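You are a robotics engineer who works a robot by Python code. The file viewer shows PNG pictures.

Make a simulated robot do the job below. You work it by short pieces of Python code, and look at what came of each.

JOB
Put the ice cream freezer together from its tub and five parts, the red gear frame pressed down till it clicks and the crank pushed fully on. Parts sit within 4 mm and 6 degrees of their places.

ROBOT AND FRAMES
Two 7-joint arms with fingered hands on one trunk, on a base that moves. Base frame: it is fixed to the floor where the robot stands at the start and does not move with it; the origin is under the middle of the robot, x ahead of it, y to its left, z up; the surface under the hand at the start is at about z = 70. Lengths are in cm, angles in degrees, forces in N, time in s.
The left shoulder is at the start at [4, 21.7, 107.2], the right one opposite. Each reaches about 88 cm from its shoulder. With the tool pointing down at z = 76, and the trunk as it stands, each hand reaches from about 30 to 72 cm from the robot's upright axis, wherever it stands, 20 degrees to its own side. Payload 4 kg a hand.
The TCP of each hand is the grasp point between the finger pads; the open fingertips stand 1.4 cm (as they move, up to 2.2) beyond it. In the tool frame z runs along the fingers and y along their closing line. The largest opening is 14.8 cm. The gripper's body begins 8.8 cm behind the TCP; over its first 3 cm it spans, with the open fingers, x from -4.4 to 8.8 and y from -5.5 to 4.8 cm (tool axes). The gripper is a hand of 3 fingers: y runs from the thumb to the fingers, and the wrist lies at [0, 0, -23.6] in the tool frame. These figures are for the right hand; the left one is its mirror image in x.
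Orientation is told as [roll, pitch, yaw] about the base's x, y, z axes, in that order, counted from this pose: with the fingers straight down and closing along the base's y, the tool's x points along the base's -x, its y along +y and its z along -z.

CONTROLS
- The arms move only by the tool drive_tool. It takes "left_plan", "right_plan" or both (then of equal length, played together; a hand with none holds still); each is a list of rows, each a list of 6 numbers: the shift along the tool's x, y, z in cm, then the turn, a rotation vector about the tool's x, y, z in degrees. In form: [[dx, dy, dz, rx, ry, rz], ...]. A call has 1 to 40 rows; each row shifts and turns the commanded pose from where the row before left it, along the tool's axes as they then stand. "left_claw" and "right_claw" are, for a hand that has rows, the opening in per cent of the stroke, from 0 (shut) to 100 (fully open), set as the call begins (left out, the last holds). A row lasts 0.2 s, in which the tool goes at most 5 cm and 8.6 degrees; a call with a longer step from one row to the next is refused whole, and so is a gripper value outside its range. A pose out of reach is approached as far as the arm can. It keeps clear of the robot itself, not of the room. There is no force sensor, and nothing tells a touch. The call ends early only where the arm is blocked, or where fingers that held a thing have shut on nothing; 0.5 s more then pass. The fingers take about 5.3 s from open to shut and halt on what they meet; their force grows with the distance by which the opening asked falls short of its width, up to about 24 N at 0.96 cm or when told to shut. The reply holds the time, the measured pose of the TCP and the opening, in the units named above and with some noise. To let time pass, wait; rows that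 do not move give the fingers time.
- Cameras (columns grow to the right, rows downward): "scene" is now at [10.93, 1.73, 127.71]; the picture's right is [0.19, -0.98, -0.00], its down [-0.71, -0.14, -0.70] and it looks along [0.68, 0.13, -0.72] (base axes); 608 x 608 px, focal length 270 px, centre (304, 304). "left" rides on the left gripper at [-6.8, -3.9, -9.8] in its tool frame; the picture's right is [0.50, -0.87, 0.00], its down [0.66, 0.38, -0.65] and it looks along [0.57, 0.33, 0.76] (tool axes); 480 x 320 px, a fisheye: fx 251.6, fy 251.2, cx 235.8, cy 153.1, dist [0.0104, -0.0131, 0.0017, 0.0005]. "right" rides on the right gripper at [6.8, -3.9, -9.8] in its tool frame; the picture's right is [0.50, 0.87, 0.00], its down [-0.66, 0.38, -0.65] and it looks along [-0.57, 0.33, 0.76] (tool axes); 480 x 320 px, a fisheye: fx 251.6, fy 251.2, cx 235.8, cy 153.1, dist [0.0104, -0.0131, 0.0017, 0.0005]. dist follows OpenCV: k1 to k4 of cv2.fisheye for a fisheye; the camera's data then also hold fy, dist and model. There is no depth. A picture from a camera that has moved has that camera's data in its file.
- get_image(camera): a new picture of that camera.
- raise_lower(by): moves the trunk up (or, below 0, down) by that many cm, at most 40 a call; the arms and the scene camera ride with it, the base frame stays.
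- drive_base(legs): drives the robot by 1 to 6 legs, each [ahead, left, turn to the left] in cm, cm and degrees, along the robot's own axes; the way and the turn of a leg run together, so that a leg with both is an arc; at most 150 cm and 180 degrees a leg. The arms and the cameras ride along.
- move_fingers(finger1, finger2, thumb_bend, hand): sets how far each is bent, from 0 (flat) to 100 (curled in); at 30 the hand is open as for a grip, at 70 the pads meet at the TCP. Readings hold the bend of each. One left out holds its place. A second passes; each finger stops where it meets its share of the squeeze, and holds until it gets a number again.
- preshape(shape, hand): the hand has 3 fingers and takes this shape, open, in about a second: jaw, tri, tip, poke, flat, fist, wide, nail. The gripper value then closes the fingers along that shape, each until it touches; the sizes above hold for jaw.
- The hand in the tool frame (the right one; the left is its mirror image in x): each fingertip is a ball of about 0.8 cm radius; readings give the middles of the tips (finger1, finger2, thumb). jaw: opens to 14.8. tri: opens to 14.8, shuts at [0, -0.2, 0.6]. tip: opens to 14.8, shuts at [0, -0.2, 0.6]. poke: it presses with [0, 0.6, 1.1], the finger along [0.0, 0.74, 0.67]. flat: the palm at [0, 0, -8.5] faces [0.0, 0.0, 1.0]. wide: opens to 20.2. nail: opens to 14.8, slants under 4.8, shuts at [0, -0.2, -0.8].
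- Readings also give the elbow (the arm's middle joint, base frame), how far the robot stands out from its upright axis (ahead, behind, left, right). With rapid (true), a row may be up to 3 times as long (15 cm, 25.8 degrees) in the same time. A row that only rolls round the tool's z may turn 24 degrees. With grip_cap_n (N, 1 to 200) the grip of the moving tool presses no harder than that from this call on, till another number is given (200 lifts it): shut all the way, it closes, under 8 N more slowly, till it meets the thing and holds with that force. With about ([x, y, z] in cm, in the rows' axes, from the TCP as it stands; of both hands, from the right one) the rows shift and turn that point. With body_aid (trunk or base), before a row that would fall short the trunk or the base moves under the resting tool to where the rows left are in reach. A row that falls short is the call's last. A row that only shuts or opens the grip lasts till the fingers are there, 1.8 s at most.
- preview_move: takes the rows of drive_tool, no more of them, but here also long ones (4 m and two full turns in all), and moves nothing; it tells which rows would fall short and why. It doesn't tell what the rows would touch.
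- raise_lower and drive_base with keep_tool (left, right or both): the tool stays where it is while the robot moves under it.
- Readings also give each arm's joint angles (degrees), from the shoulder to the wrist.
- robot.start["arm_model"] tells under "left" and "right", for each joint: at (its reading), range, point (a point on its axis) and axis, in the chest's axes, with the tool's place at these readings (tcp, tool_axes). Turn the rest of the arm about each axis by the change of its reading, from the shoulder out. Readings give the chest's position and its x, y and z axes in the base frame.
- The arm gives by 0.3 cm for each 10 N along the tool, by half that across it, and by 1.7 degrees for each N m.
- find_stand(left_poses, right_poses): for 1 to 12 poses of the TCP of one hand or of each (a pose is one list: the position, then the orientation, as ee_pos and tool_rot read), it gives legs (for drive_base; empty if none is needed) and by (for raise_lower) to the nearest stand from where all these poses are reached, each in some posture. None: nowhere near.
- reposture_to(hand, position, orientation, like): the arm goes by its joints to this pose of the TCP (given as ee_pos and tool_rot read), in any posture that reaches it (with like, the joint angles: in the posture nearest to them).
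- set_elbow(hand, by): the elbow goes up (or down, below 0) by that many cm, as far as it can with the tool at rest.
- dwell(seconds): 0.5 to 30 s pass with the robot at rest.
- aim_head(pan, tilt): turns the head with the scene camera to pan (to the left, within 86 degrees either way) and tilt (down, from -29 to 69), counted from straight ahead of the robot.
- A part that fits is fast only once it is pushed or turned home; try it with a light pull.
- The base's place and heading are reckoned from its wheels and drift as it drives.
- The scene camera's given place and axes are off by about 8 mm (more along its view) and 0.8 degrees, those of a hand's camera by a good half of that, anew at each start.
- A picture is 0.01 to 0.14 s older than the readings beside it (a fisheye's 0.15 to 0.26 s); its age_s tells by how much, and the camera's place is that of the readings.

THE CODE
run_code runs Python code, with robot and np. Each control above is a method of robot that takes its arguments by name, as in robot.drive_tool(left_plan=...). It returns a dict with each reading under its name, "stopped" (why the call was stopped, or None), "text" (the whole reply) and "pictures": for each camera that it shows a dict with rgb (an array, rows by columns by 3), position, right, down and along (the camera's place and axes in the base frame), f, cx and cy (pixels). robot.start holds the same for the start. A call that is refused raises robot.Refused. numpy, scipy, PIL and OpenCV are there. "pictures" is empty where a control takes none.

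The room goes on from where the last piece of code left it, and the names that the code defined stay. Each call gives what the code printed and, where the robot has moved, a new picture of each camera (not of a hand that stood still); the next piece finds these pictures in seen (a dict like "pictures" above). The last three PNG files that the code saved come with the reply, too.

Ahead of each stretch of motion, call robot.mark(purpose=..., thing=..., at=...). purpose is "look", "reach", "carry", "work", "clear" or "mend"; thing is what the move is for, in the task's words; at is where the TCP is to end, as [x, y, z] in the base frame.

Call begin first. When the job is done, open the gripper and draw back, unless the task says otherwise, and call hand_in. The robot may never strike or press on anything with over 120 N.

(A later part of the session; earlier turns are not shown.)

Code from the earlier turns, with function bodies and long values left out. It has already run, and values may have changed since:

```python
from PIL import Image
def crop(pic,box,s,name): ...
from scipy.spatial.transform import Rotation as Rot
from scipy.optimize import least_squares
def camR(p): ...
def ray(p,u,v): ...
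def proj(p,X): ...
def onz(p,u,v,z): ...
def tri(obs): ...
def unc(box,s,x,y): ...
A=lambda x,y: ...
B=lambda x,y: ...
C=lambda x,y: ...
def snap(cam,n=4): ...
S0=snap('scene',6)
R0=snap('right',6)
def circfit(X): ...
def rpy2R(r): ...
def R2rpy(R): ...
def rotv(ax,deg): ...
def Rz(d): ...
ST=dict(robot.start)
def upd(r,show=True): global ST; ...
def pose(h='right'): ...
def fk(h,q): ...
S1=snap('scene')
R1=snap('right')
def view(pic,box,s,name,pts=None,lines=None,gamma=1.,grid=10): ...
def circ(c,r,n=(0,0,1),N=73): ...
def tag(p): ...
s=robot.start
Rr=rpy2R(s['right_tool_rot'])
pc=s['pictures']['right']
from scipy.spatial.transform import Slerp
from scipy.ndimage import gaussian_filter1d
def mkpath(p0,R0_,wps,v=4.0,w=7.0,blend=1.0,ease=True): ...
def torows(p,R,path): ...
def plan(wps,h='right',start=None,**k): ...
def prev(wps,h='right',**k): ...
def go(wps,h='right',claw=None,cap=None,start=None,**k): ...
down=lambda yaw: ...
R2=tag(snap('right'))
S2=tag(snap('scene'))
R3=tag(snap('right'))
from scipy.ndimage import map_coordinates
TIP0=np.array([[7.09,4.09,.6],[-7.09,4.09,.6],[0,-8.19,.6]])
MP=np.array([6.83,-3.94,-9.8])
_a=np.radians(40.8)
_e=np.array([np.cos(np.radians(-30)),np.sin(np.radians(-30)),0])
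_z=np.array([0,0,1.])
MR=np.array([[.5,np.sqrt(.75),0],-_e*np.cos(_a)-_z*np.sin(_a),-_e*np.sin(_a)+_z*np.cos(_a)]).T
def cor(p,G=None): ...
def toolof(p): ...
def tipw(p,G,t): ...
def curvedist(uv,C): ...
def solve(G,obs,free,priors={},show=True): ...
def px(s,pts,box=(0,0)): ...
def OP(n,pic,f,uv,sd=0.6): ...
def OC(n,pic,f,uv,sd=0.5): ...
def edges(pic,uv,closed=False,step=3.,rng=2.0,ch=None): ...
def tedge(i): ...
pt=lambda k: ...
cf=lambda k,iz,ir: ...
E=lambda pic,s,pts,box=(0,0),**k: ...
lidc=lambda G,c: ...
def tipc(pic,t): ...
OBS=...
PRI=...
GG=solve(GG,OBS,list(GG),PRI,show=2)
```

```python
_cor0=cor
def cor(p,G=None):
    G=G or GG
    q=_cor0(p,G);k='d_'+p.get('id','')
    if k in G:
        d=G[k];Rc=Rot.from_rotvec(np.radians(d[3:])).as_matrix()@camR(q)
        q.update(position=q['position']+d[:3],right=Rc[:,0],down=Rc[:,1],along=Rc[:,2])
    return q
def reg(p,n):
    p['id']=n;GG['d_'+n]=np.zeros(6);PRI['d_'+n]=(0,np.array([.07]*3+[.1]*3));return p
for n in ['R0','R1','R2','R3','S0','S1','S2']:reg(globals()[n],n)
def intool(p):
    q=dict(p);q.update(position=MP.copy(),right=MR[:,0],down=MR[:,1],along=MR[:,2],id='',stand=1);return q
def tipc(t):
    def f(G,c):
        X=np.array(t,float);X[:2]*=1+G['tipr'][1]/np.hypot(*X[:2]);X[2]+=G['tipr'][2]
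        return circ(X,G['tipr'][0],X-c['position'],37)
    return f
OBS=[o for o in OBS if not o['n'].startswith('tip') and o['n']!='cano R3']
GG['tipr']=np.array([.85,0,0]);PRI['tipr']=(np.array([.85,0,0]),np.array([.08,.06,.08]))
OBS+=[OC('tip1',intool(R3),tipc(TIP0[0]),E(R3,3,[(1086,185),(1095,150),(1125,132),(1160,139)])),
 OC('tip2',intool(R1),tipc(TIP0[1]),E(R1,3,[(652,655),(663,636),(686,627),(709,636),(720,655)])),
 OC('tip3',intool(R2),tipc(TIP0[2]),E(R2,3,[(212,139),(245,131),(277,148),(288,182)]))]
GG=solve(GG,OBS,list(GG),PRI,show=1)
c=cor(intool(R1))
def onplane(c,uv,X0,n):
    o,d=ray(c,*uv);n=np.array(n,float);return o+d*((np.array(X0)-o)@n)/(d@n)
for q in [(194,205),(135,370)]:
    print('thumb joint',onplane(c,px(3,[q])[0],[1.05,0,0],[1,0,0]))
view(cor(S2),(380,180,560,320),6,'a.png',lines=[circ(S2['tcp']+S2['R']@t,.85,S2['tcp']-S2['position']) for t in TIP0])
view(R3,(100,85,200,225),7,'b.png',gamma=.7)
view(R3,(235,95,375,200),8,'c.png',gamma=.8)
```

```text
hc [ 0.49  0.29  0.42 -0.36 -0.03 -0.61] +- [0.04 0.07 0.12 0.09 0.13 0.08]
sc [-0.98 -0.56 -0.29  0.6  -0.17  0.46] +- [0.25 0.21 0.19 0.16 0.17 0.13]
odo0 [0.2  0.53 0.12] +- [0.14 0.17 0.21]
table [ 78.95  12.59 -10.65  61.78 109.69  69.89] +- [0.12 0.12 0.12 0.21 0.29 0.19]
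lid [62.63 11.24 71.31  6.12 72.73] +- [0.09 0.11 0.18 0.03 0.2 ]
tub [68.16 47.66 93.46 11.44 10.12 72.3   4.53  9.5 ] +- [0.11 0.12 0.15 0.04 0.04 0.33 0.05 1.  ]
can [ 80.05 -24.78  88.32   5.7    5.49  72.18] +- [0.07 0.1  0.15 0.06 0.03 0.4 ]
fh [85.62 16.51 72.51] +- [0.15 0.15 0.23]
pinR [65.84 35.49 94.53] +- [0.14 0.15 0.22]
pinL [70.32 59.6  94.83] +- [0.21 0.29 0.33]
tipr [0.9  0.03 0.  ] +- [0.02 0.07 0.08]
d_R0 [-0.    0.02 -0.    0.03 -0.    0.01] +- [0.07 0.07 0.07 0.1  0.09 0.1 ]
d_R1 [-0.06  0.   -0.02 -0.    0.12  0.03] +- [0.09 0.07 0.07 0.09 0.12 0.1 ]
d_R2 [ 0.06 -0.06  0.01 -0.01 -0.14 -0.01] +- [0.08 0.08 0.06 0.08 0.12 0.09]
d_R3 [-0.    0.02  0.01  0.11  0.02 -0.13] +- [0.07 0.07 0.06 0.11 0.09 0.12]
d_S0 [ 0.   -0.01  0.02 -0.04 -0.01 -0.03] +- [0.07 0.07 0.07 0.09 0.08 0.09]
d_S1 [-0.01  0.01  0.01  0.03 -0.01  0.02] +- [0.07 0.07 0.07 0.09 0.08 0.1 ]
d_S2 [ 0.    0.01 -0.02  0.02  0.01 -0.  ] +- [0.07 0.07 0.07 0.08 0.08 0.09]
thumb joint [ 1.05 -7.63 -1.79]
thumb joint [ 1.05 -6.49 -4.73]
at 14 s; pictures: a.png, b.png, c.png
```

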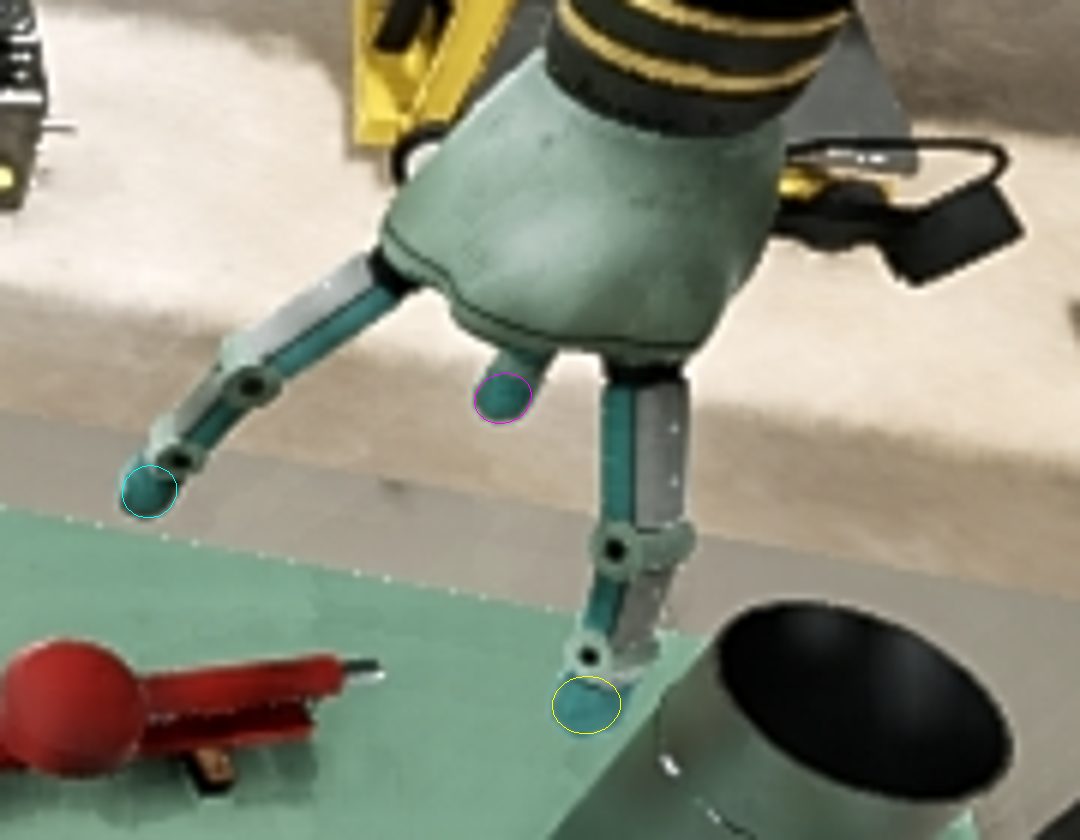

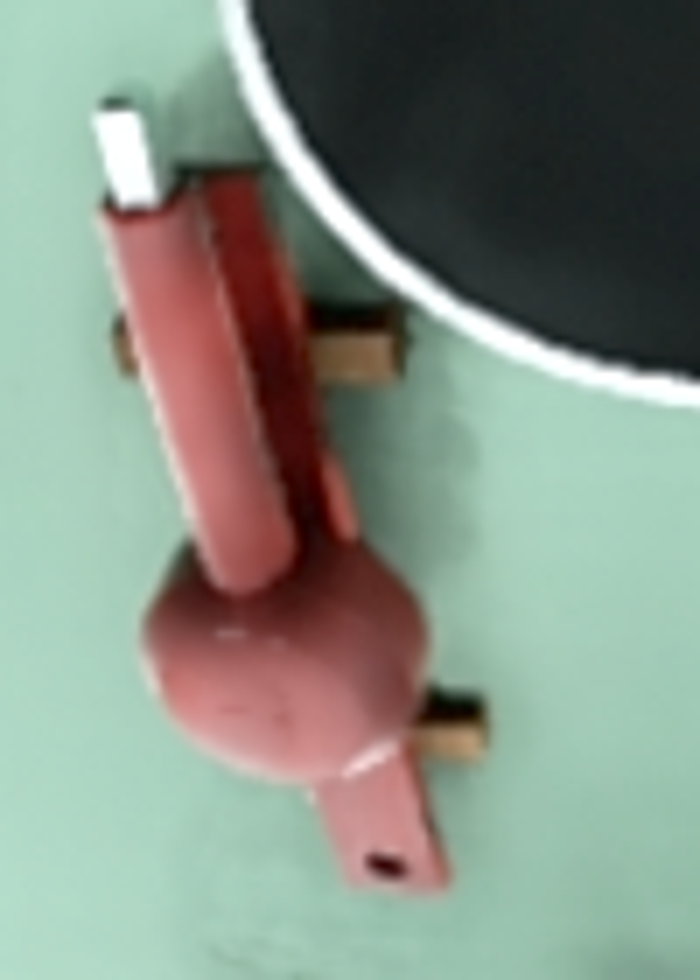

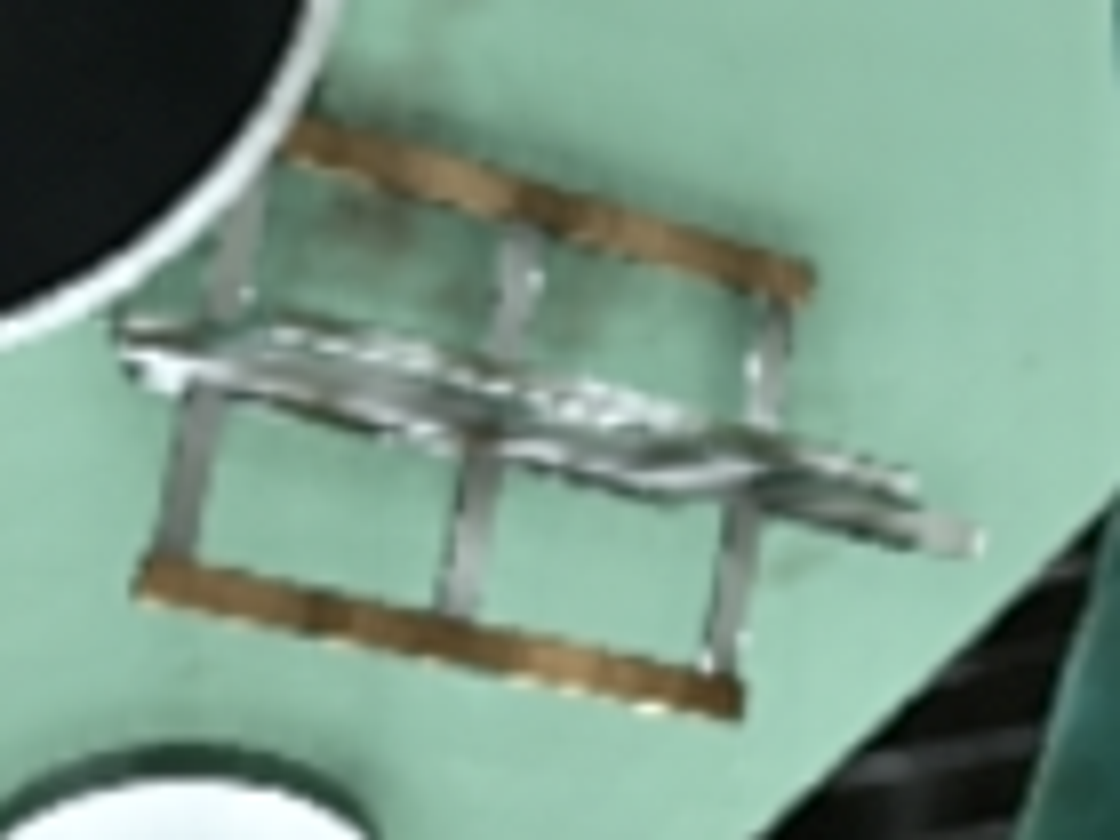

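```python
robot.mark(purpose='reach',thing='can',at=[80.05,-24.78,86.7])
go([([80.05,-24.75,92],down(75)),([80.05,-24.75,86.75],down(75))],v=3)
def grip(c,h='right',n=1,cap=None):
    a={h+'_plan':[[0]*6]*n,h+'_claw':c}
    if cap is not None:a['grip_cap_n']=cap
    r=upd(robot.drive_tool(**a));print('  tips',r[h+'_fingertips']);return r
grip(0)
R4=tag(snap('right'))
view(cor(R4),(0,0,480,320),3,'a.png',lines=[cf('can',2,3)(GG,0),cf('can',2,4)(GG,0)],pts=[[*GG['can'][:2],GG['can'][5]]])
```

```text
t 15.7 stopped: None
  right_ee_pos [79.81, -24.77, 86.81]
  right_tool_rot [-0.1, 0.0, 75.2]
  right_grip_width 14.8
  right_bend [30.0, 30.0, 30.0]
  right_joint angles [95.9, 87.4, -121.8, 65.8, -100.8, 78.5, -3.5]
  right_elbow [53.59, -23.57, 120.89]
  robot x, y, heading [19.08, 24.05, 27.7]
  chest position [19.5, 23.92, 122.0]
  rows 5 err [-0.24 -0.02  0.06] [-0.03 -0.1   0.2 ]
t 18.1 stopped: None
  right_ee_pos [79.82, -24.72, 86.77]
  right_tool_rot [-0.1, 0.0, 75.2]
  right_grip_width 11.05
  right_bend [40.0, 41.0, 41.0]
  right_joint angles [95.8, 87.3, -121.8, 65.8, -100.6, 78.5, -3.6]
  right_elbow [53.73, -23.5, 120.72]
  robot x, y, heading [19.08, 24.05, 27.7]
  chest position [19.51, 23.91, 122.0]
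  tips [[5.41, 3.2, 0.59], [-5.32, 3.1, 0.63], [0.02, -6.27, 0.65]]
at 18 s; pictures: scene, right, a.png
```

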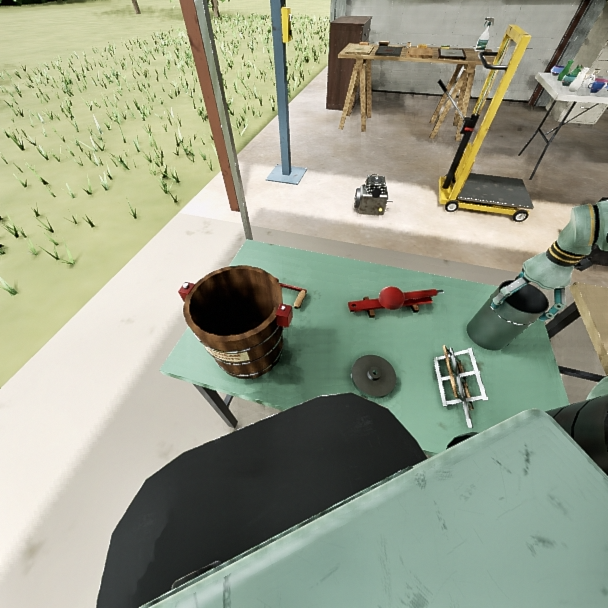

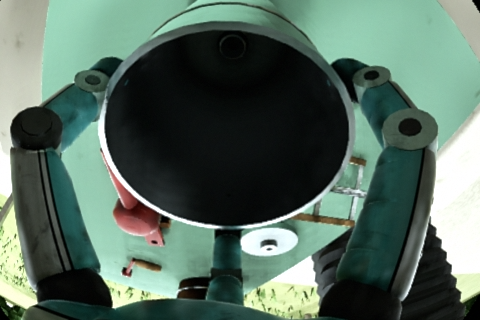

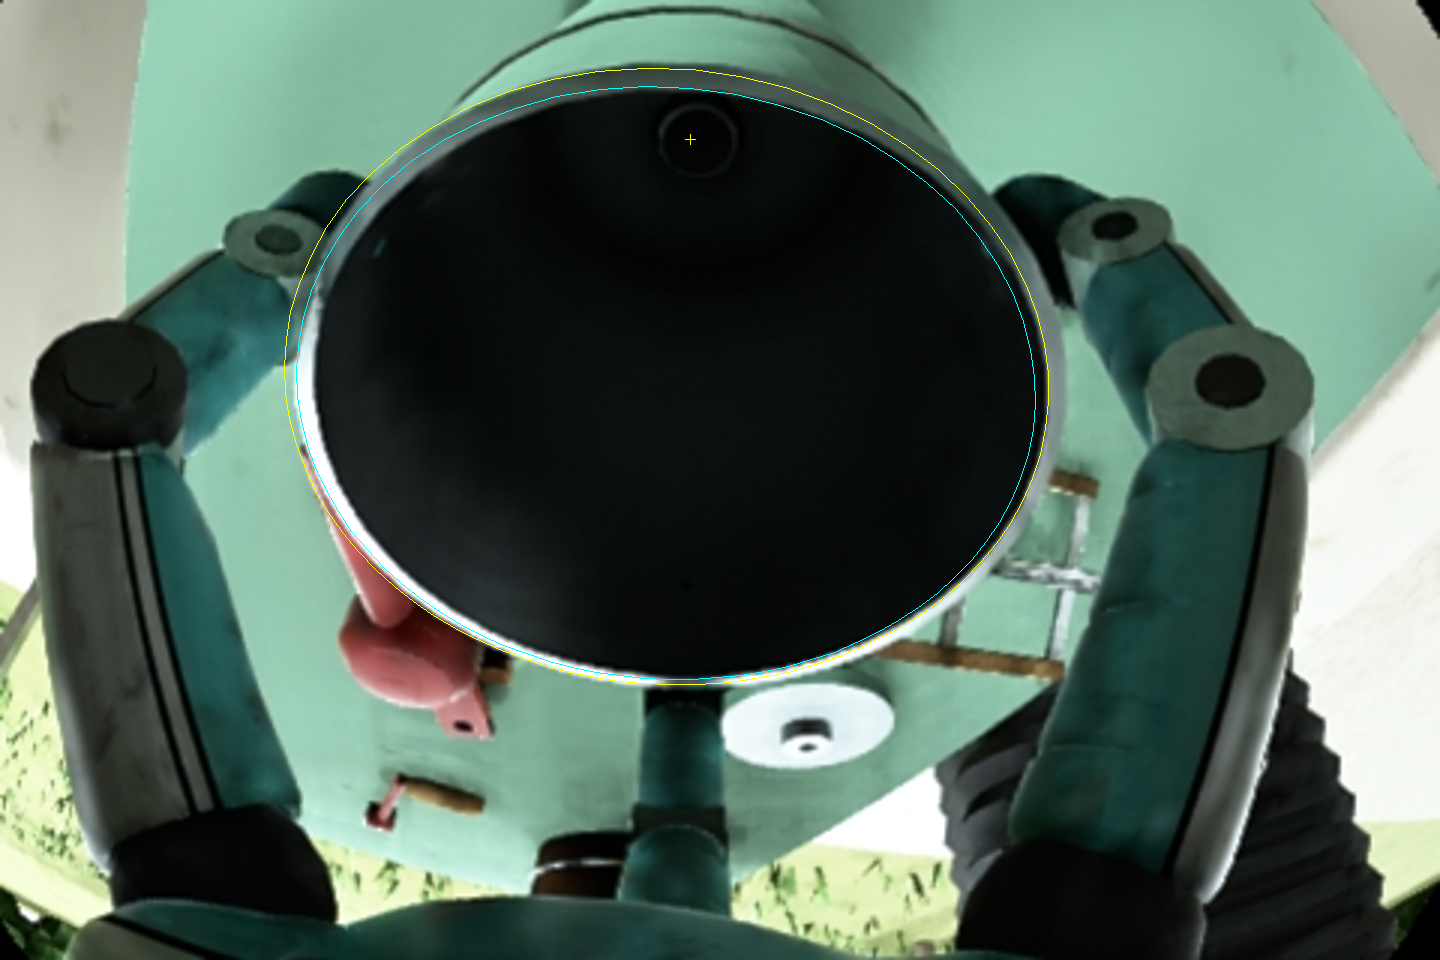

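```python
robot.mark(purpose='carry',thing='can',at=[68.16,47.66,89])
W=[([80,-24.7,99],down(75)),([72.5,20,116],down(48)),([68.16,47.66,116],down(30)),([68.16,47.66,108],down(30))]
r=prev(W)
if 'every row' in r['text']:
    go(W)
    R5=reg(tag(snap('right')),'R5');S5=reg(tag(snap('scene')),'S5')
    view(cor(R5),(0,0,480,320),3,'a.png',lines=[cf('tub',2,3)(GG,0),cf('tub',2,4)(GG,0)],pts=[GG['pinR'],GG['pinL']])
    p,R=pose()
    view(cor(S5),(120,180,340,400),5,'b.png',lines=[cf('tub',2,4)(GG,0),circ(p+R@[0,0,-1.5],5.65,R[:,2]),circ(p+R@[0,0,16.8],5.65,R[:,2])],gamma=.7)
```

```text
26 rows: every row is in reach
right fingertips at the last pose, as now bent (base frame): [[62.4, 47.9, 107.5], [71.7, 53.1, 107.5], [71.8, 42.3, 107.5]]
t 24.5 stopped: None
  right_ee_pos [68.89, 47.68, 108.21]
  right_tool_rot [-0.1, 0.1, 29.7]
  right_grip_width 10.97
  right_bend [40.0, 41.0, 41.0]
  right_joint angles [97.9, 10.8, -84.4, 74.5, -126.9, 122.6, 110.2]
  right_elbow [66.68, 20.16, 127.52]
  robot x, y, heading [19.08, 24.05, 27.7]
  chest position [19.52, 24.06, 121.99]
  rows 26 err [0.73 0.02 0.21] [-0.14  0.04 -0.3 ]
at 24 s; pictures: scene, right, a.png, b.png
```

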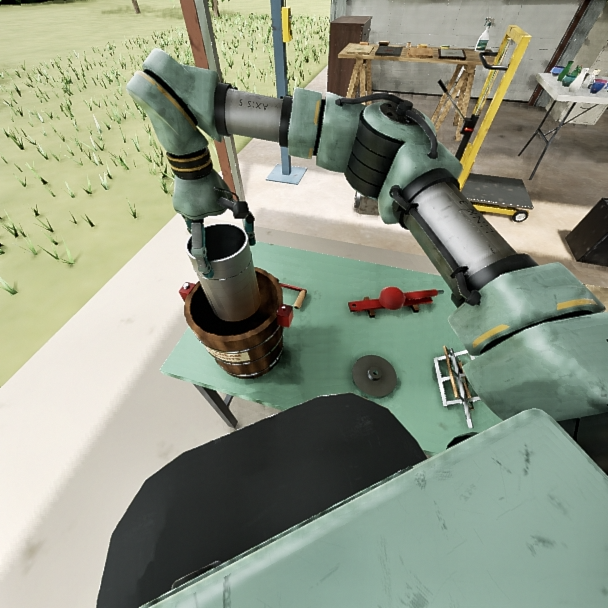

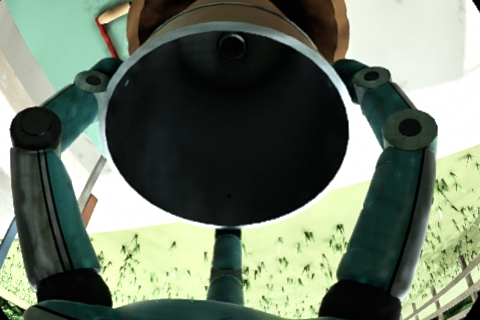

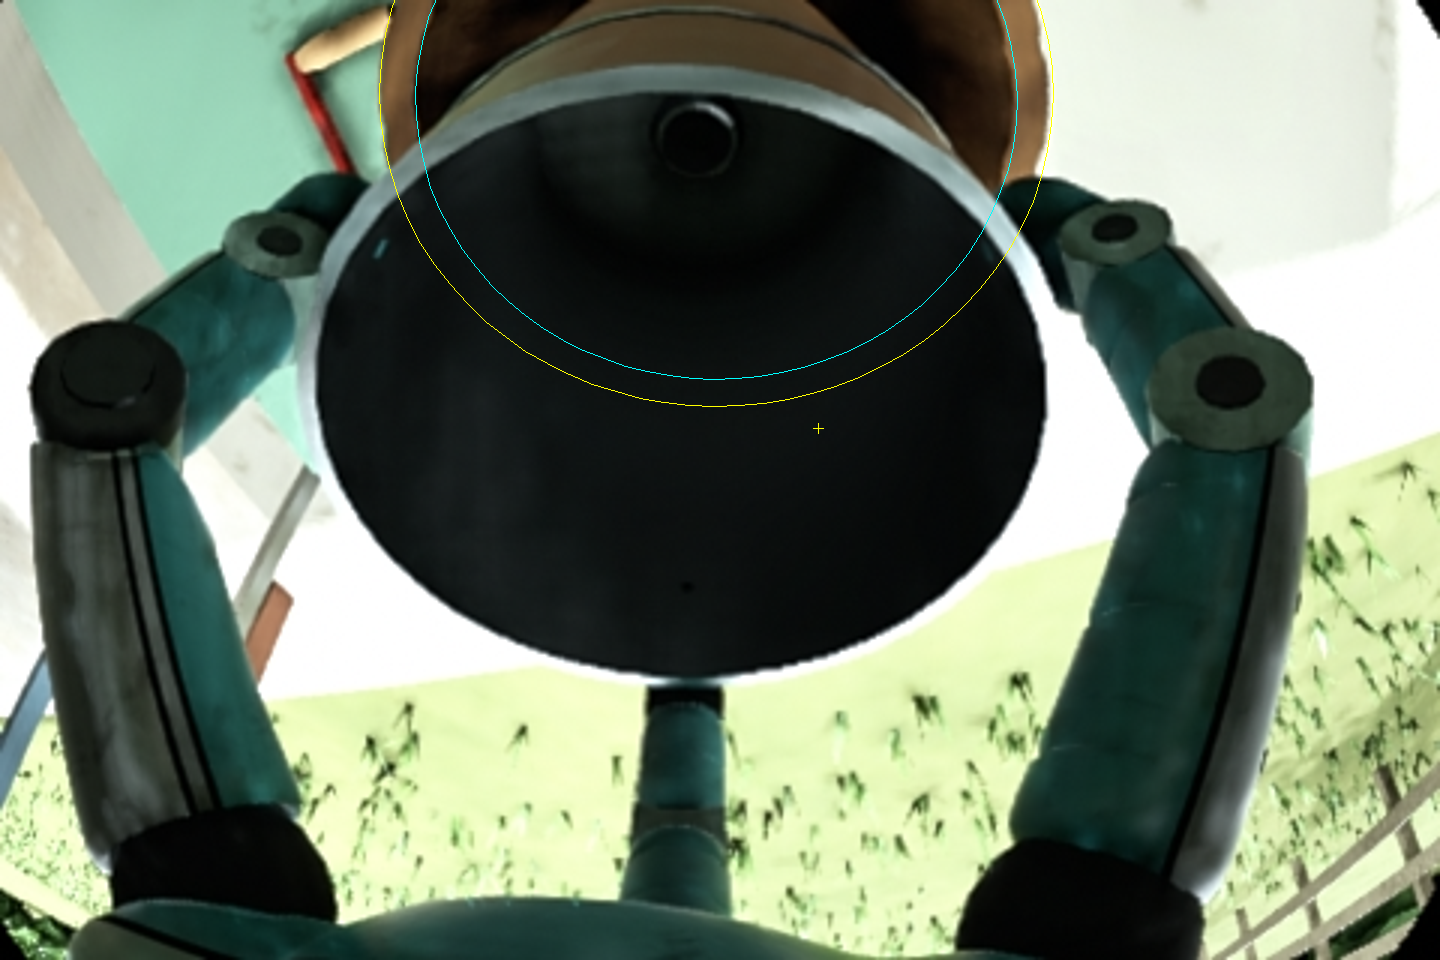

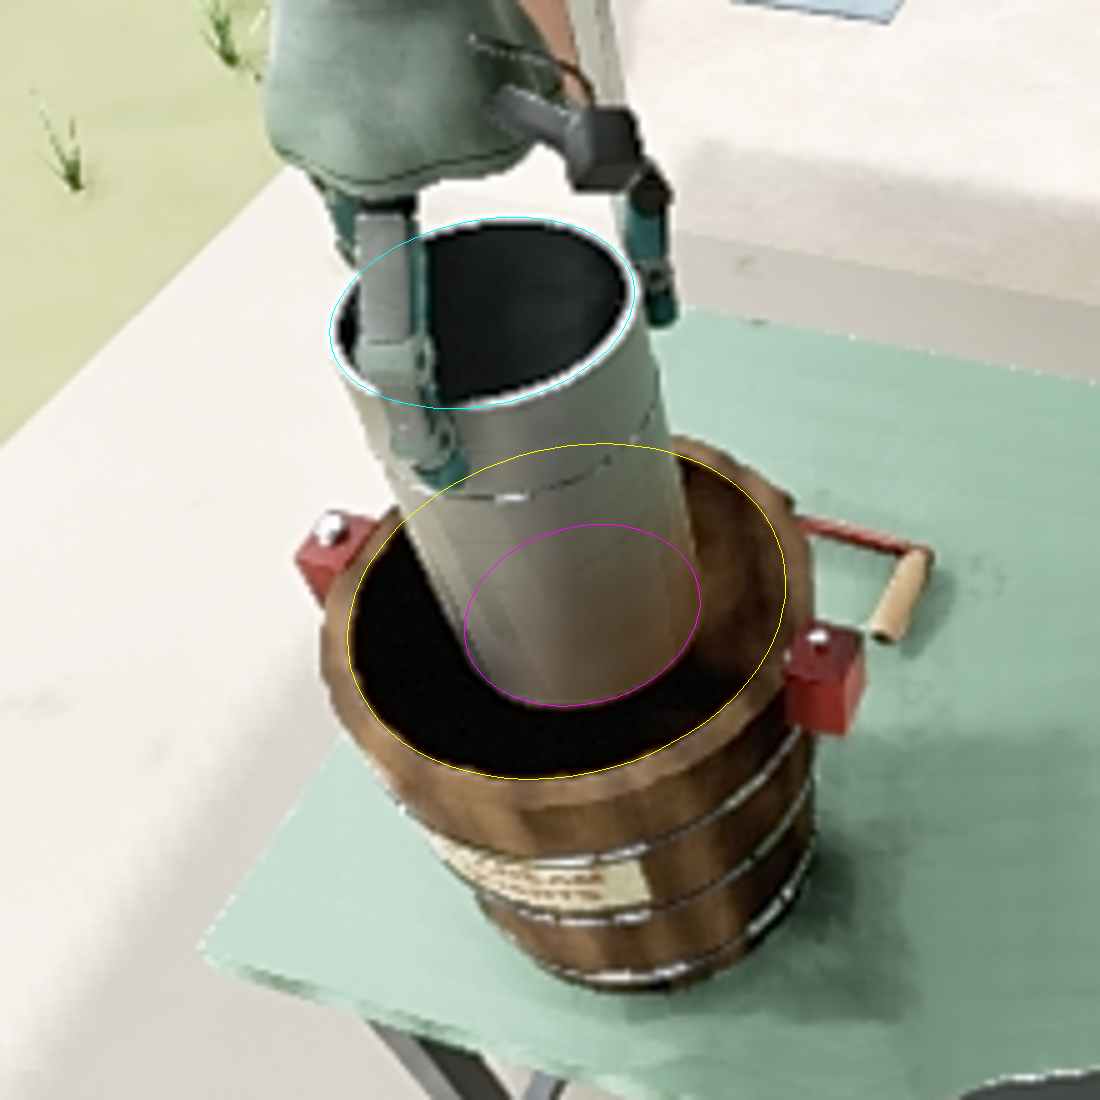

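```python
import re,ast
def cmdpose(h='right'):
    tips=np.array(ST[h+'_fingertips']);out=[]
    for d in ([0,0,0],[200,0,0],[0,200,0],[0,0,200]):
        t=robot.preview_move(**{h+'_plan':[d+[0,0,0]]})['text']
        m=re.search(h+r' fingertips.*?: (\[\[.*?\]\])',t)
        if not m: print(t);return None
        out.append(np.array(ast.literal_eval(m.group(1))).mean(0))
    M=np.array([(o-out[0])/200 for o in out[1:]]).T;U,_,Vt=np.linalg.svd(M);R=U@Vt
    return out[0]-R@tips.mean(0),R
cp=cmdpose();print(cp and (cp[0],R2rpy(cp[1])),toolof(R5)[0],R2rpy(toolof(R5)[1]))
OBS+=[OC('tubo R5',R5,cf('tub',2,3),np.r_[E(R5,3,[(383,55),(380,100),(386,160)]),E(R5,3,[(1035,10),(1049,80),(1041,168)])]),
 OC('tubi R5',R5,cf('tub',2,4),np.r_[E(R5,3,[(425,30),(417,70),(416,120)]),E(R5,3,[(992,10),(1010,80),(1003,160)])],.8),
 OC('t R5 far',R5,tedge(2),E(R5,3,[(10,8),(82,140),(150,255)]),1),
 OC('tubi S5',S5,cf('tub',2,4),E(S5,5,[(385,540),(350,610),(360,695),(430,760),(530,779),(640,756),(725,705)],(120,180))),
 OC('tubo S5',S5,cf('tub',2,3),np.r_[E(S5,5,[(685,437),(735,455),(775,485)],(120,180)),E(S5,5,[(808,545),(813,580),(810,615)],(120,180)),E(S5,5,[(324,615),(321,660),(335,715)],(120,180))])]
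def held(pic,k,z,r):
    def f(G,c):
        o,R=toolof(pic) if pic['cam']=='right' else (pic['tcp'],pic['R'])
        if 'hand' in pic:
            o,R=toolof(pic['hand']);d=G['d_'+pic['hand']['id']];M=Rot.from_rotvec(np.radians(d[3:])).as_matrix();cp=pic['hand']['position']
            o=cp+d[:3]+M@(o-cp);R=M@R
        g=G[k];n=np.array([g[3]/57.3,g[4]/57.3,1]);n/=np.linalg.norm(n)
        X=np.array(g[:3])+n*z(G)
        return o+R@X if r is None else circ(o+R@X,r(G),R@n)
    return f
R5['hand']=R5;S5['hand']=R5
GG['hcan']=np.array([0,0,-1.5,0,0.]);PRI['hcan']=(np.array([0,0,-1.5,0,0.]),np.array([.06,.06,1,.3,.3]))
OBS+=[OC('hcani R5',R5,held(R5,'hcan',lambda G:0,lambda G:G['can'][4]),E(R5,3,[(316,380),(345,255),(440,155),(560,105),(690,92),(820,115),(940,185),(1025,295),(1045,410),(1000,535),(890,635),(700,678),(500,635),(370,525)],closed=True)),
 OC('hcano R5',R5,held(R5,'hcan',lambda G:0,lambda G:G['can'][3]),np.r_[E(R5,3,[(305,290),(345,210),(440,125),(560,78),(690,65),(820,88),(940,155),(1025,255)])]),
 OP('hring R5',R5,held(R5,'hcan',lambda G:G['can'][2]-G['can'][5],None),px(3,[(697,140)])),
 OC('hcani S5',S5,held(S5,'hcan',lambda G:0,lambda G:G['can'][4]),E(S5,5,[(440,233),(510,222),(590,238),(628,290),(600,350),(530,391),(455,402)],(120,180))),
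 OC('hcanb S5',S5,held(S5,'hcan',lambda G:G['can'][2]-G['table'][5],lambda G:G['can'][3]),E(S5,5,[(470,660),(510,696),(570,706),(640,684),(692,635)],(120,180)))]
GG=solve(GG,OBS,list(GG),PRI,show=0)
for k in ['hc','sc','tub','can','hcan','table','pinR','pinL','d_R5','d_R1']:print(k,GG[k])
```

```text
Traceback (most recent call last):
  File "code14", line 12, in <module>
    cp=cmdpose();print(cp and (cp[0],R2rpy(cp[1])),toolof(R5)[0],R2rpy(toolof(R5)[1]))
  File "code14", line 6, in cmdpose
    t=robot.preview_move(**{h+'_plan':[d+[0,0,0]]})['text']
      ~~~~~~~~~~~~~~~~~~^^^^^^^^^^^^^^^^^^^^^^^^^^^
Refused: 200 is not a number from -150 to 150
at 24 s; pictures: scene
```

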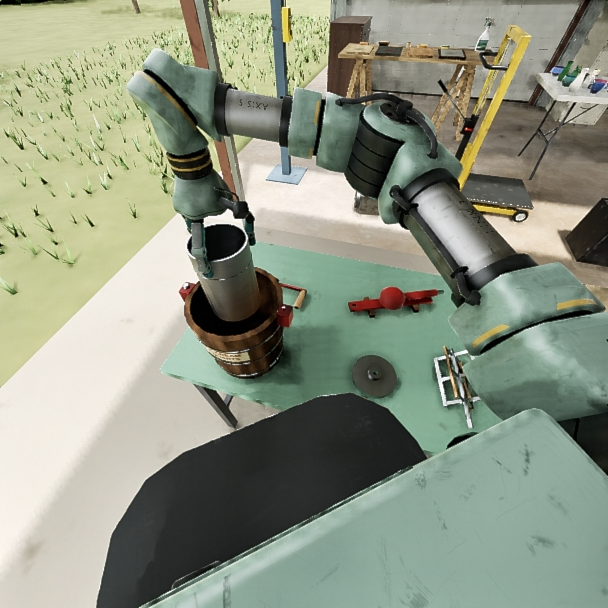

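```python
import time
def cmdpose(h='right'):
    tips=np.array(ST[h+'_fingertips']);out=[]
    for d in ([0,0,0],[100,0,0],[0,100,0],[0,0,100]):
        t=robot.preview_move(**{h+'_plan':[d+[0,0,0]]})['text']
        m=re.search(h+r' fingertips.*?: (\[\[.*?\]\])',t)
        if not m: print(t);return None
        out.append(np.array(ast.literal_eval(m.group(1))).mean(0))
    M=np.array([(o-out[0])/100 for o in out[1:]]).T;U,S_,Vt=np.linalg.svd(M);R=U@Vt
    assert np.abs(S_-1).max()<.01,S_
    return out[0]-R@tips.mean(0),R
t0=time.time();cp=cmdpose();print(time.time()-t0,cp and (cp[0],R2rpy(cp[1])),toolof(R5)[0],R2rpy(toolof(R5)[1]))
OBS+=[OC('tubo R5',R5,cf('tub',2,3),np.r_[E(R5,3,[(383,55),(380,100),(386,160)]),E(R5,3,[(1035,10),(1049,80),(1041,168)])]),
 OC('tubi R5',R5,cf('tub',2,4),np.r_[E(R5,3,[(425,30),(417,70),(416,120)]),E(R5,3,[(992,10),(1010,80),(1003,160)])],.8),
 OC('t R5 far',R5,tedge(2),E(R5,3,[(10,8),(82,140),(150,255)]),1),
 OC('tubi S5',S5,cf('tub',2,4),E(S5,5,[(385,540),(350,610),(360,695),(430,760),(530,779),(640,756),(725,705)],(120,180))),
 OC('tubo S5',S5,cf('tub',2,3),np.r_[E(S5,5,[(685,437),(735,455),(775,485)],(120,180)),E(S5,5,[(808,545),(813,580),(810,615)],(120,180)),E(S5,5,[(324,615),(321,660),(335,715)],(120,180))])]
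def held(pic,k,z,r):
    def f(G,c):
        o,R=toolof(pic['hand']);d=G['d_'+pic['hand']['id']];M=Rot.from_rotvec(np.radians(d[3:])).as_matrix();cp=pic['hand']['position']
        o=cp+d[:3]+M@(o-cp);R=M@R
        g=G[k];n=np.array([g[3]/57.3,g[4]/57.3,1]);n/=np.linalg.norm(n)
        X=np.array(g[:3])+n*z(G)
        return o+R@X if r is None else circ(o+R@X,r(G),R@n)
    return f
R5['hand']=R5;S5['hand']=R5
GG['hcan']=np.array([0,0,-1.5,0,0.]);PRI['hcan']=(np.array([0,0,-1.5,0,0.]),np.array([.06,.06,1,.3,.3]))
OBS+=[OC('hcani R5',R5,held(R5,'hcan',lambda G:0,lambda G:G['can'][4]),E(R5,3,[(316,380),(345,255),(440,155),(560,105),(690,92),(820,115),(940,185),(1025,295),(1045,410),(1000,535),(890,635),(700,678),(500,635),(370,525)],closed=True)),
 OC('hcano R5',R5,held(R5,'hcan',lambda G:0,lambda G:G['can'][3]),np.r_[E(R5,3,[(305,290),(345,210),(440,125),(560,78),(690,65),(820,88),(940,155),(1025,255)])]),
 OP('hring R5',R5,held(R5,'hcan',lambda G:G['can'][2]-G['can'][5],None),px(3,[(697,140)])),
 OC('hcani S5',S5,held(S5,'hcan',lambda G:0,lambda G:G['can'][4]),E(S5,5,[(440,233),(510,222),(590,238),(628,290),(600,350),(530,391),(455,402)],(120,180))),
 OC('hcanb S5',S5,held(S5,'hcan',lambda G:G['can'][2]-G['table'][5],lambda G:G['can'][3]),E(S5,5,[(470,660),(510,696),(570,706),(640,684),(692,635)],(120,180)))]
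t0=time.time();GG=solve(GG,OBS,list(GG),PRI,show=0);print(time.time()-t0)
for k in ['hc','sc','tub','can','hcan','table','pinR','pinL','d_R5','d_R1']:print(k,GG[k])
```

```text
1.4090454578399658 (array([ 68.67,  47.78, 108.12]), array([ 0.07,  0.01, 29.67])) [ 68.92  47.76 108.09] [-0.1  -0.09 29.71]
16.480894565582275
hc [ 0.49  0.3   0.45 -0.34 -0.   -0.59]
sc [-1.   -0.5  -0.27  0.66 -0.15  0.43]
tub [68.22 47.64 93.4  11.44 10.13 72.19  4.54  9.5 ]
can [ 80.04 -24.79  88.33   5.77   5.46  72.34]
hcan [ 0.03 -0.   -1.55  0.17 -0.13]
table [ 78.91  12.54 -10.65  61.55 109.46  70.02]
pinR [65.88 35.48 94.5 ]
pinL [70.37 59.6  94.76]
d_R5 [-0.03  0.02  0.15 -0.    0.03  0.01]
d_R1 [-0.03 -0.01 -0.03 -0.03  0.08  0.01]
at 24 s; pictures: scene
```

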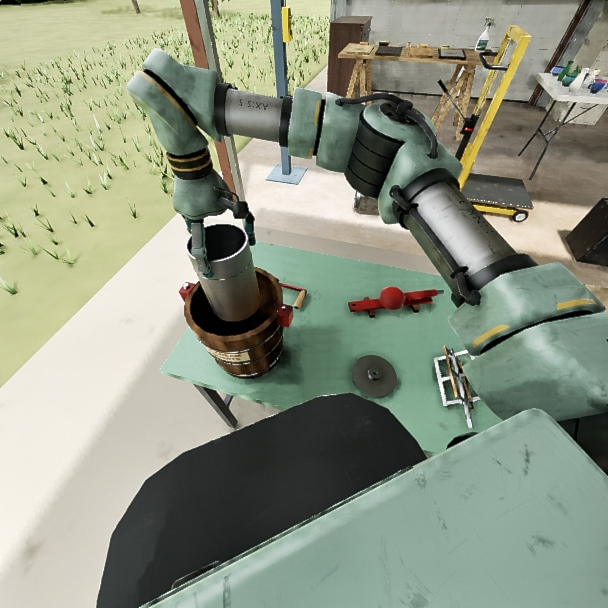

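```python
_go=go
def go(wps,h='right',**k):
    if 'start' not in k:k['start']=cmdpose(h)
    return _go(wps,h,**k)
def look(n):
    r=reg(tag(snap('right')),'R%d'%n);s=reg(tag(snap('scene')),'S%d'%n);r['hand']=r;s['hand']=r
    r['stand']=s['stand']=STAND
    globals()['R%d'%n]=r;globals()['S%d'%n]=s
    print('  cam tcp',toolof(r)[0],R2rpy(toolof(r)[1]));return r,s
STAND=1
go([([68.2,47.7,100],down(30)),([68.2,47.7,91],down(30))],v=3.5)
look(6)
view(cor(R6),(0,0,480,320),3,'a.png',lines=[cf('tub',2,3)(GG,0),cf('tub',2,4)(GG,0)],pts=[GG['pinR'],GG['pinL']])
view(cor(S6),(165,235,315,385),7,'b.png',lines=[cf('tub',2,4)(GG,0),held(S6,'hcan',lambda G:0,lambda G:G['can'][4])(GG,0)],gamma=.7)
```

```text
t 26.2 stopped: None
  right_ee_pos [68.27, 47.64, 90.86]
  right_tool_rot [-0.1, 0.1, 30.1]
  right_grip_width 10.97
  right_bend [40.0, 41.0, 41.0]
  right_joint angles [78.7, 11.3, -85.2, 76.9, -136.8, 109.5, 117.5]
  right_elbow [66.33, 19.73, 115.33]
  robot x, y, heading [19.08, 24.05, 27.7]
  chest position [19.51, 24.06, 122.02]
  rows 6 err [ 0.07 -0.06 -0.14] [-0.14  0.04  0.1 ]
  cam tcp [68.33 47.81 90.81] [-0.14  0.12 30.18]
at 26 s; pictures: scene, right, a.png, b.png
```

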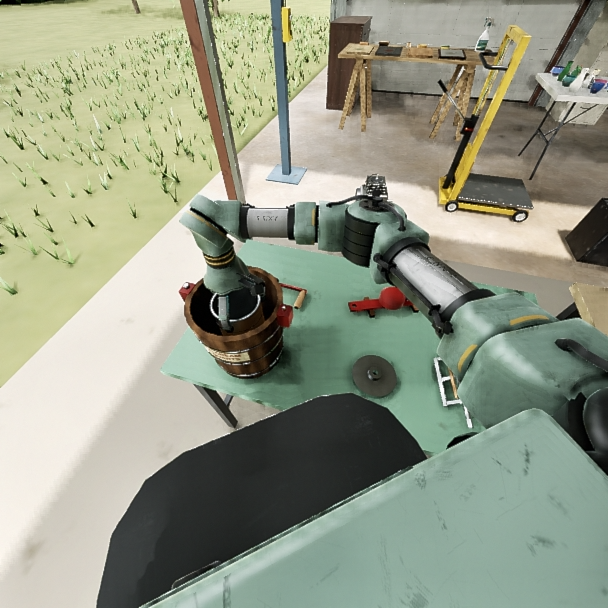

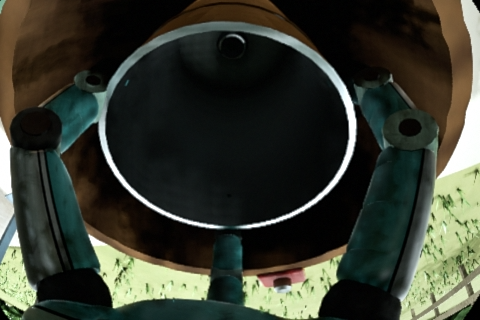

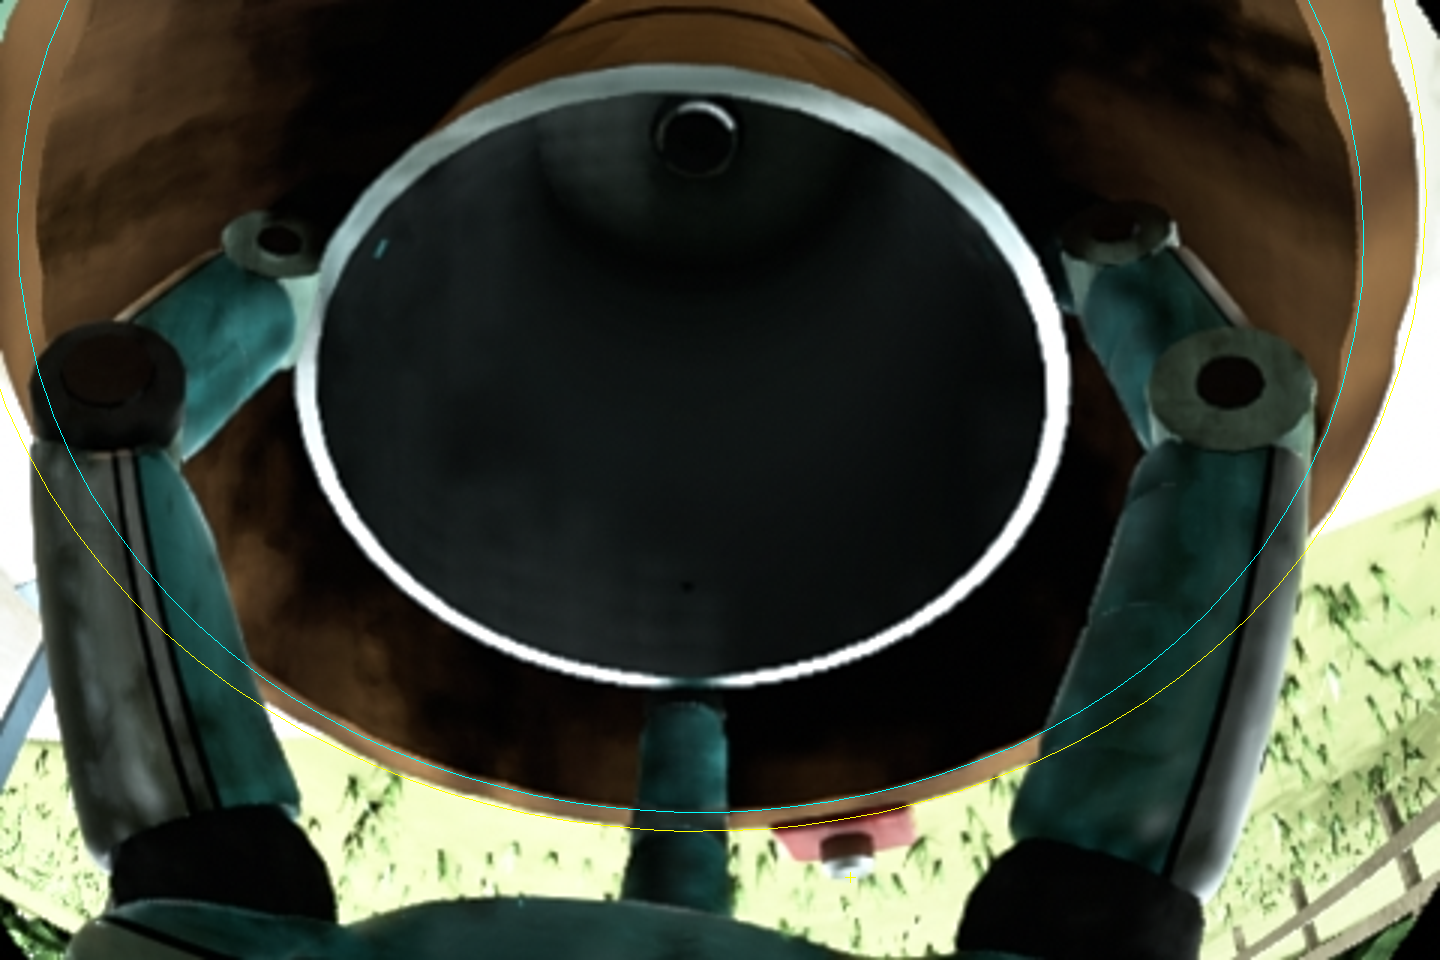

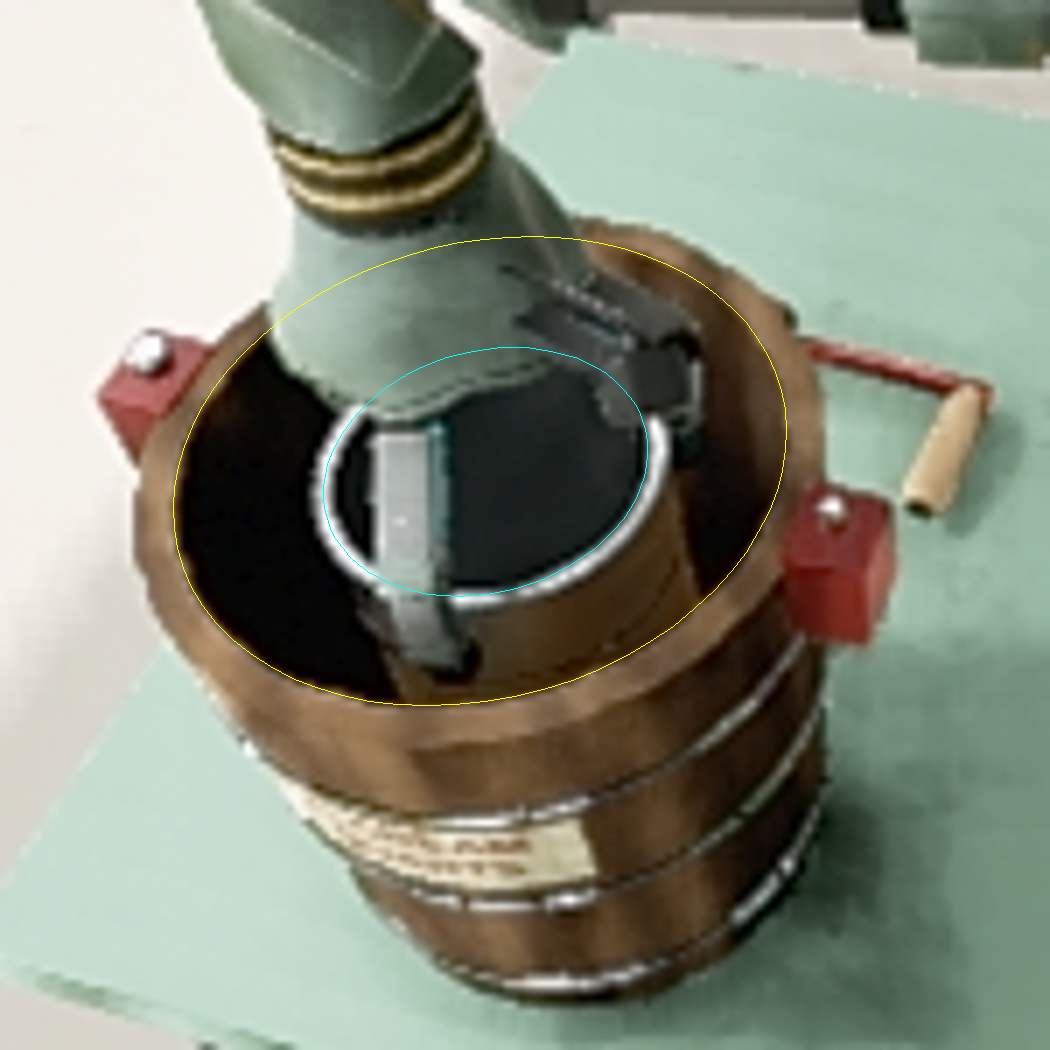

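```python
class Rec(dict):
    def __getitem__(s,k): s.used.add(k);return dict.__getitem__(s,k)
def ores(o,H):
    c=cor(o['pic'],H);X=o['f'](H,c)
    if o['k']=='f':return np.atleast_1d(X)
    return (proj(c,X)-o['uv']).ravel() if o['k']=='p' else curvedist(o['uv'],proj(c,X))
def solve(G,obs,free=None,priors=None,show=(),det=None,it=10):
    priors=PRI if priors is None else priors
    H={k:np.array(v,float) for k,v in G.items()};dep=[]
    for o in obs:
        Rr=Rec(H);Rr.used=set();ores(o,Rr);dep.append(Rr.used)
    allk=set().union(*dep);keys=[k for k in (free or H) if k in allk]
    off={};n=0
    for k in keys:off[k]=n;n+=len(H[k])
    for _ in range(it):
        A_=np.eye(n)*1e-3;b=np.zeros(n)
        for o,d in zip(obs,dep):
            ks=[k for k in d if k in off]
            if not ks:continue
            r=ores(o,H);idx=[];J=[]
            for k in ks:
                for j in range(len(H[k])):
                    H[k][j]+=1e-3;J.append((ores(o,H)-r)/1e-3);H[k][j]-=1e-3;idx.append(off[k]+j)
            J=np.array(J).T;w=o['w']**2/(np.sqrt(1+(r/0.8)**2) if o['k']!='f' else np.ones(len(r)))
            A_[np.ix_(idx,idx)]+=J.T@(J*w[:,None]);b[idx]+=J.T@(r*w)
        for k in keys:
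            if k in priors:
                m,s=priors[k];s=np.ones(len(H[k]))*s;i=np.arange(off[k],off[k]+len(s));A_[i,i]+=1/s**2;b[i]+=(H[k]-m)/s**2
        dx=-np.linalg.solve(A_,b)
        for k in keys:H[k]+=dx[off[k]:off[k]+len(H[k])]
        if np.abs(dx).max()<.003:break
    sd=np.sqrt(np.diag(np.linalg.inv(A_)))
    for k in show:print(k,H[k],'+-',sd[off[k]:off[k]+len(H[k])] if k in off else '')
    if det:
        for o in obs:
            if re.search(det,o['n']):
                r=ores(o,H);print('   %-16s n=%d mean %.2f rms %.2f'%(o['n'],len(r),r.mean(),np.sqrt((r**2).mean())),r if len(r)==2 else '')
    return H
OBS+=[OC('tubo R6',R6,cf('tub',2,3),np.r_[E(R6,3,[(1383,10),(1398,110),(1419,200),(1398,350),(1365,440),(1318,522)]),E(R6,3,[(1020,763),(925,800)]),E(R6,3,[(615,825),(500,803),(380,765),(275,706)]),E(R6,3,[(3,380),(27,430)])],.8),
 OC('tubi R6',R6,cf('tub',2,4),np.r_[E(R6,3,[(80,10),(60,70),(42,150),(37,230),(45,330)]),E(R6,3,[(1298,10),(1322,80),(1352,190),(1355,260),(1345,325)]),E(R6,3,[(1030,738),(950,768),(850,795),(740,806)]),E(R6,3,[(630,805),(500,783),(380,745),(275,685)])],.8),
 OP('pinL R6',R6,pt('pinL'),px(3,[(848,873)]),1.5),
 OC('hcani S6',S6,held(S6,'hcan',lambda G:0,lambda G:G['can'][4]),np.r_[E(S6,7,[(358,425),(330,480),(340,535),(365,562)],(165,235),rng=1.2),E(S6,7,[(460,592),(540,578),(615,528),(650,450)],(165,235),rng=1.2)]),
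 OC('hcano S6',S6,held(S6,'hcan',lambda G:0,lambda G:G['can'][3]),np.r_[E(S6,7,[(345,412),(310,480),(322,545),(360,580)],(165,235),rng=1.2),E(S6,7,[(460,608),(548,593),(628,540),(668,450)],(165,235),rng=1.2)]),
 OC('tubi S6',S6,cf('tub',2,4),E(S6,7,[(215,385),(176,480),(185,580),(280,675),(420,705),(580,672),(720,580)],(165,235)))]
t0=time.time();GG=solve(GG,OBS,show=['hc','sc','tub','can','hcan','table','pinR','pinL','d_R5','d_R6','tipr'],det='6|tip');print(time.time()-t0)
print('can bottom',held(R6,'hcan',lambda G:18.3,None)(GG,0),'top',held(R6,'hcan',lambda G:0,None)(GG,0))
```

```text
hc [ 0.49  0.31  0.42 -0.32 -0.02 -0.6 ] +- [0.03 0.06 0.09 0.07 0.09 0.06]
sc [-1.03 -0.44 -0.32  0.67 -0.17  0.43] +- [0.18 0.17 0.14 0.14 0.14 0.11]
tub [68.24 47.75 93.29 11.47 10.16 72.01  4.55  9.5 ] +- [0.06 0.07 0.11 0.03 0.03 0.28 0.05 1.  ]
can [ 80.04 -24.81  88.29   5.79   5.47  72.21] +- [0.06 0.08 0.13 0.02 0.02 0.25]
hcan [ 0.02  0.01 -1.56  0.16 -0.15] +- [0.04 0.02 0.1  0.16 0.16]
table [ 78.92  12.54 -10.6   61.57 109.59  69.98] +- [0.09 0.09 0.11 0.15 0.21 0.14]
pinR [65.88 35.53 94.42] +- [0.12 0.13 0.2 ]
pinL [70.46 59.76 94.6 ] +- [0.14 0.23 0.19]
d_R5 [-0.03  0.07  0.07  0.03  0.03  0.02] +- [0.05 0.05 0.05 0.09 0.08 0.1 ]
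d_R6 [-0.   -0.1   0.06 -0.07 -0.01 -0.01] +- [0.05 0.05 0.05 0.09 0.09 0.1 ]
tipr [0.9  0.02 0.  ] +- [0.02 0.05 0.08]
   tip1             n=11 mean -0.01 rms 0.25 
   tip2             n=10 mean -0.07 rms 0.16 
   tip3             n=11 mean 0.08 rms 0.17 
   tubo R6          n=106 mean 0.16 rms 0.64 
   tubi R6          n=131 mean 0.07 rms 0.67 
   pinL R6          n=2 mean 0.24 rms 0.33 [0.47 0.01]
   hcani S6         n=19 mean -0.38 rms 0.39 
   hcano S6         n=22 mean 0.50 rms 0.52 
   tubi S6          n=38 mean 0.04 rms 0.19 
2.303931713104248
can bottom [68.28 47.55 74.12] top [68.3  47.7  92.42]
at 26 s; pictures: none, as the robot has not moved
```

```python
go([([68.17,47.8,90.3],down(30)),([68.17,47.8,88.75],down(30))],v=0.7)
look(7)
def flick(a,b,box,s,name):
    g=lambda p:np.array(Image.fromarray(p['rgb']).convert('L'))
    x=np.stack([g(a),g(b),g(b)],2);view(dict(rgb=x),box,s,name,gamma=.7)
flick(R6,R7,(0,0,480,320),3,'a.png');flick(S6,S7,(165,235,315,385),6,'b.png')
```

```text
t 27.5 stopped: None
  right_ee_pos [68.18, 47.7, 88.86]
  right_tool_rot [0.0, 0.1, 30.1]
  right_grip_width 10.96
  right_bend [40.0, 41.0, 41.0]
  right_joint angles [76.7, 10.9, -85.5, 75.5, -137.5, 107.6, 117.7]
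  right_elbow [66.13, 19.73, 114.13]
  robot x, y, heading [19.08, 24.05, 27.7]
  chest position [19.47, 24.12, 122.1]
  rows 5 err [ 0.01 -0.1   0.11] [-0.05  0.09  0.1 ]
  cam tcp [68.27 47.83 88.94] [-0.01  0.07 30.18]
at 28 s; pictures: scene, right, a.png, b.png
```

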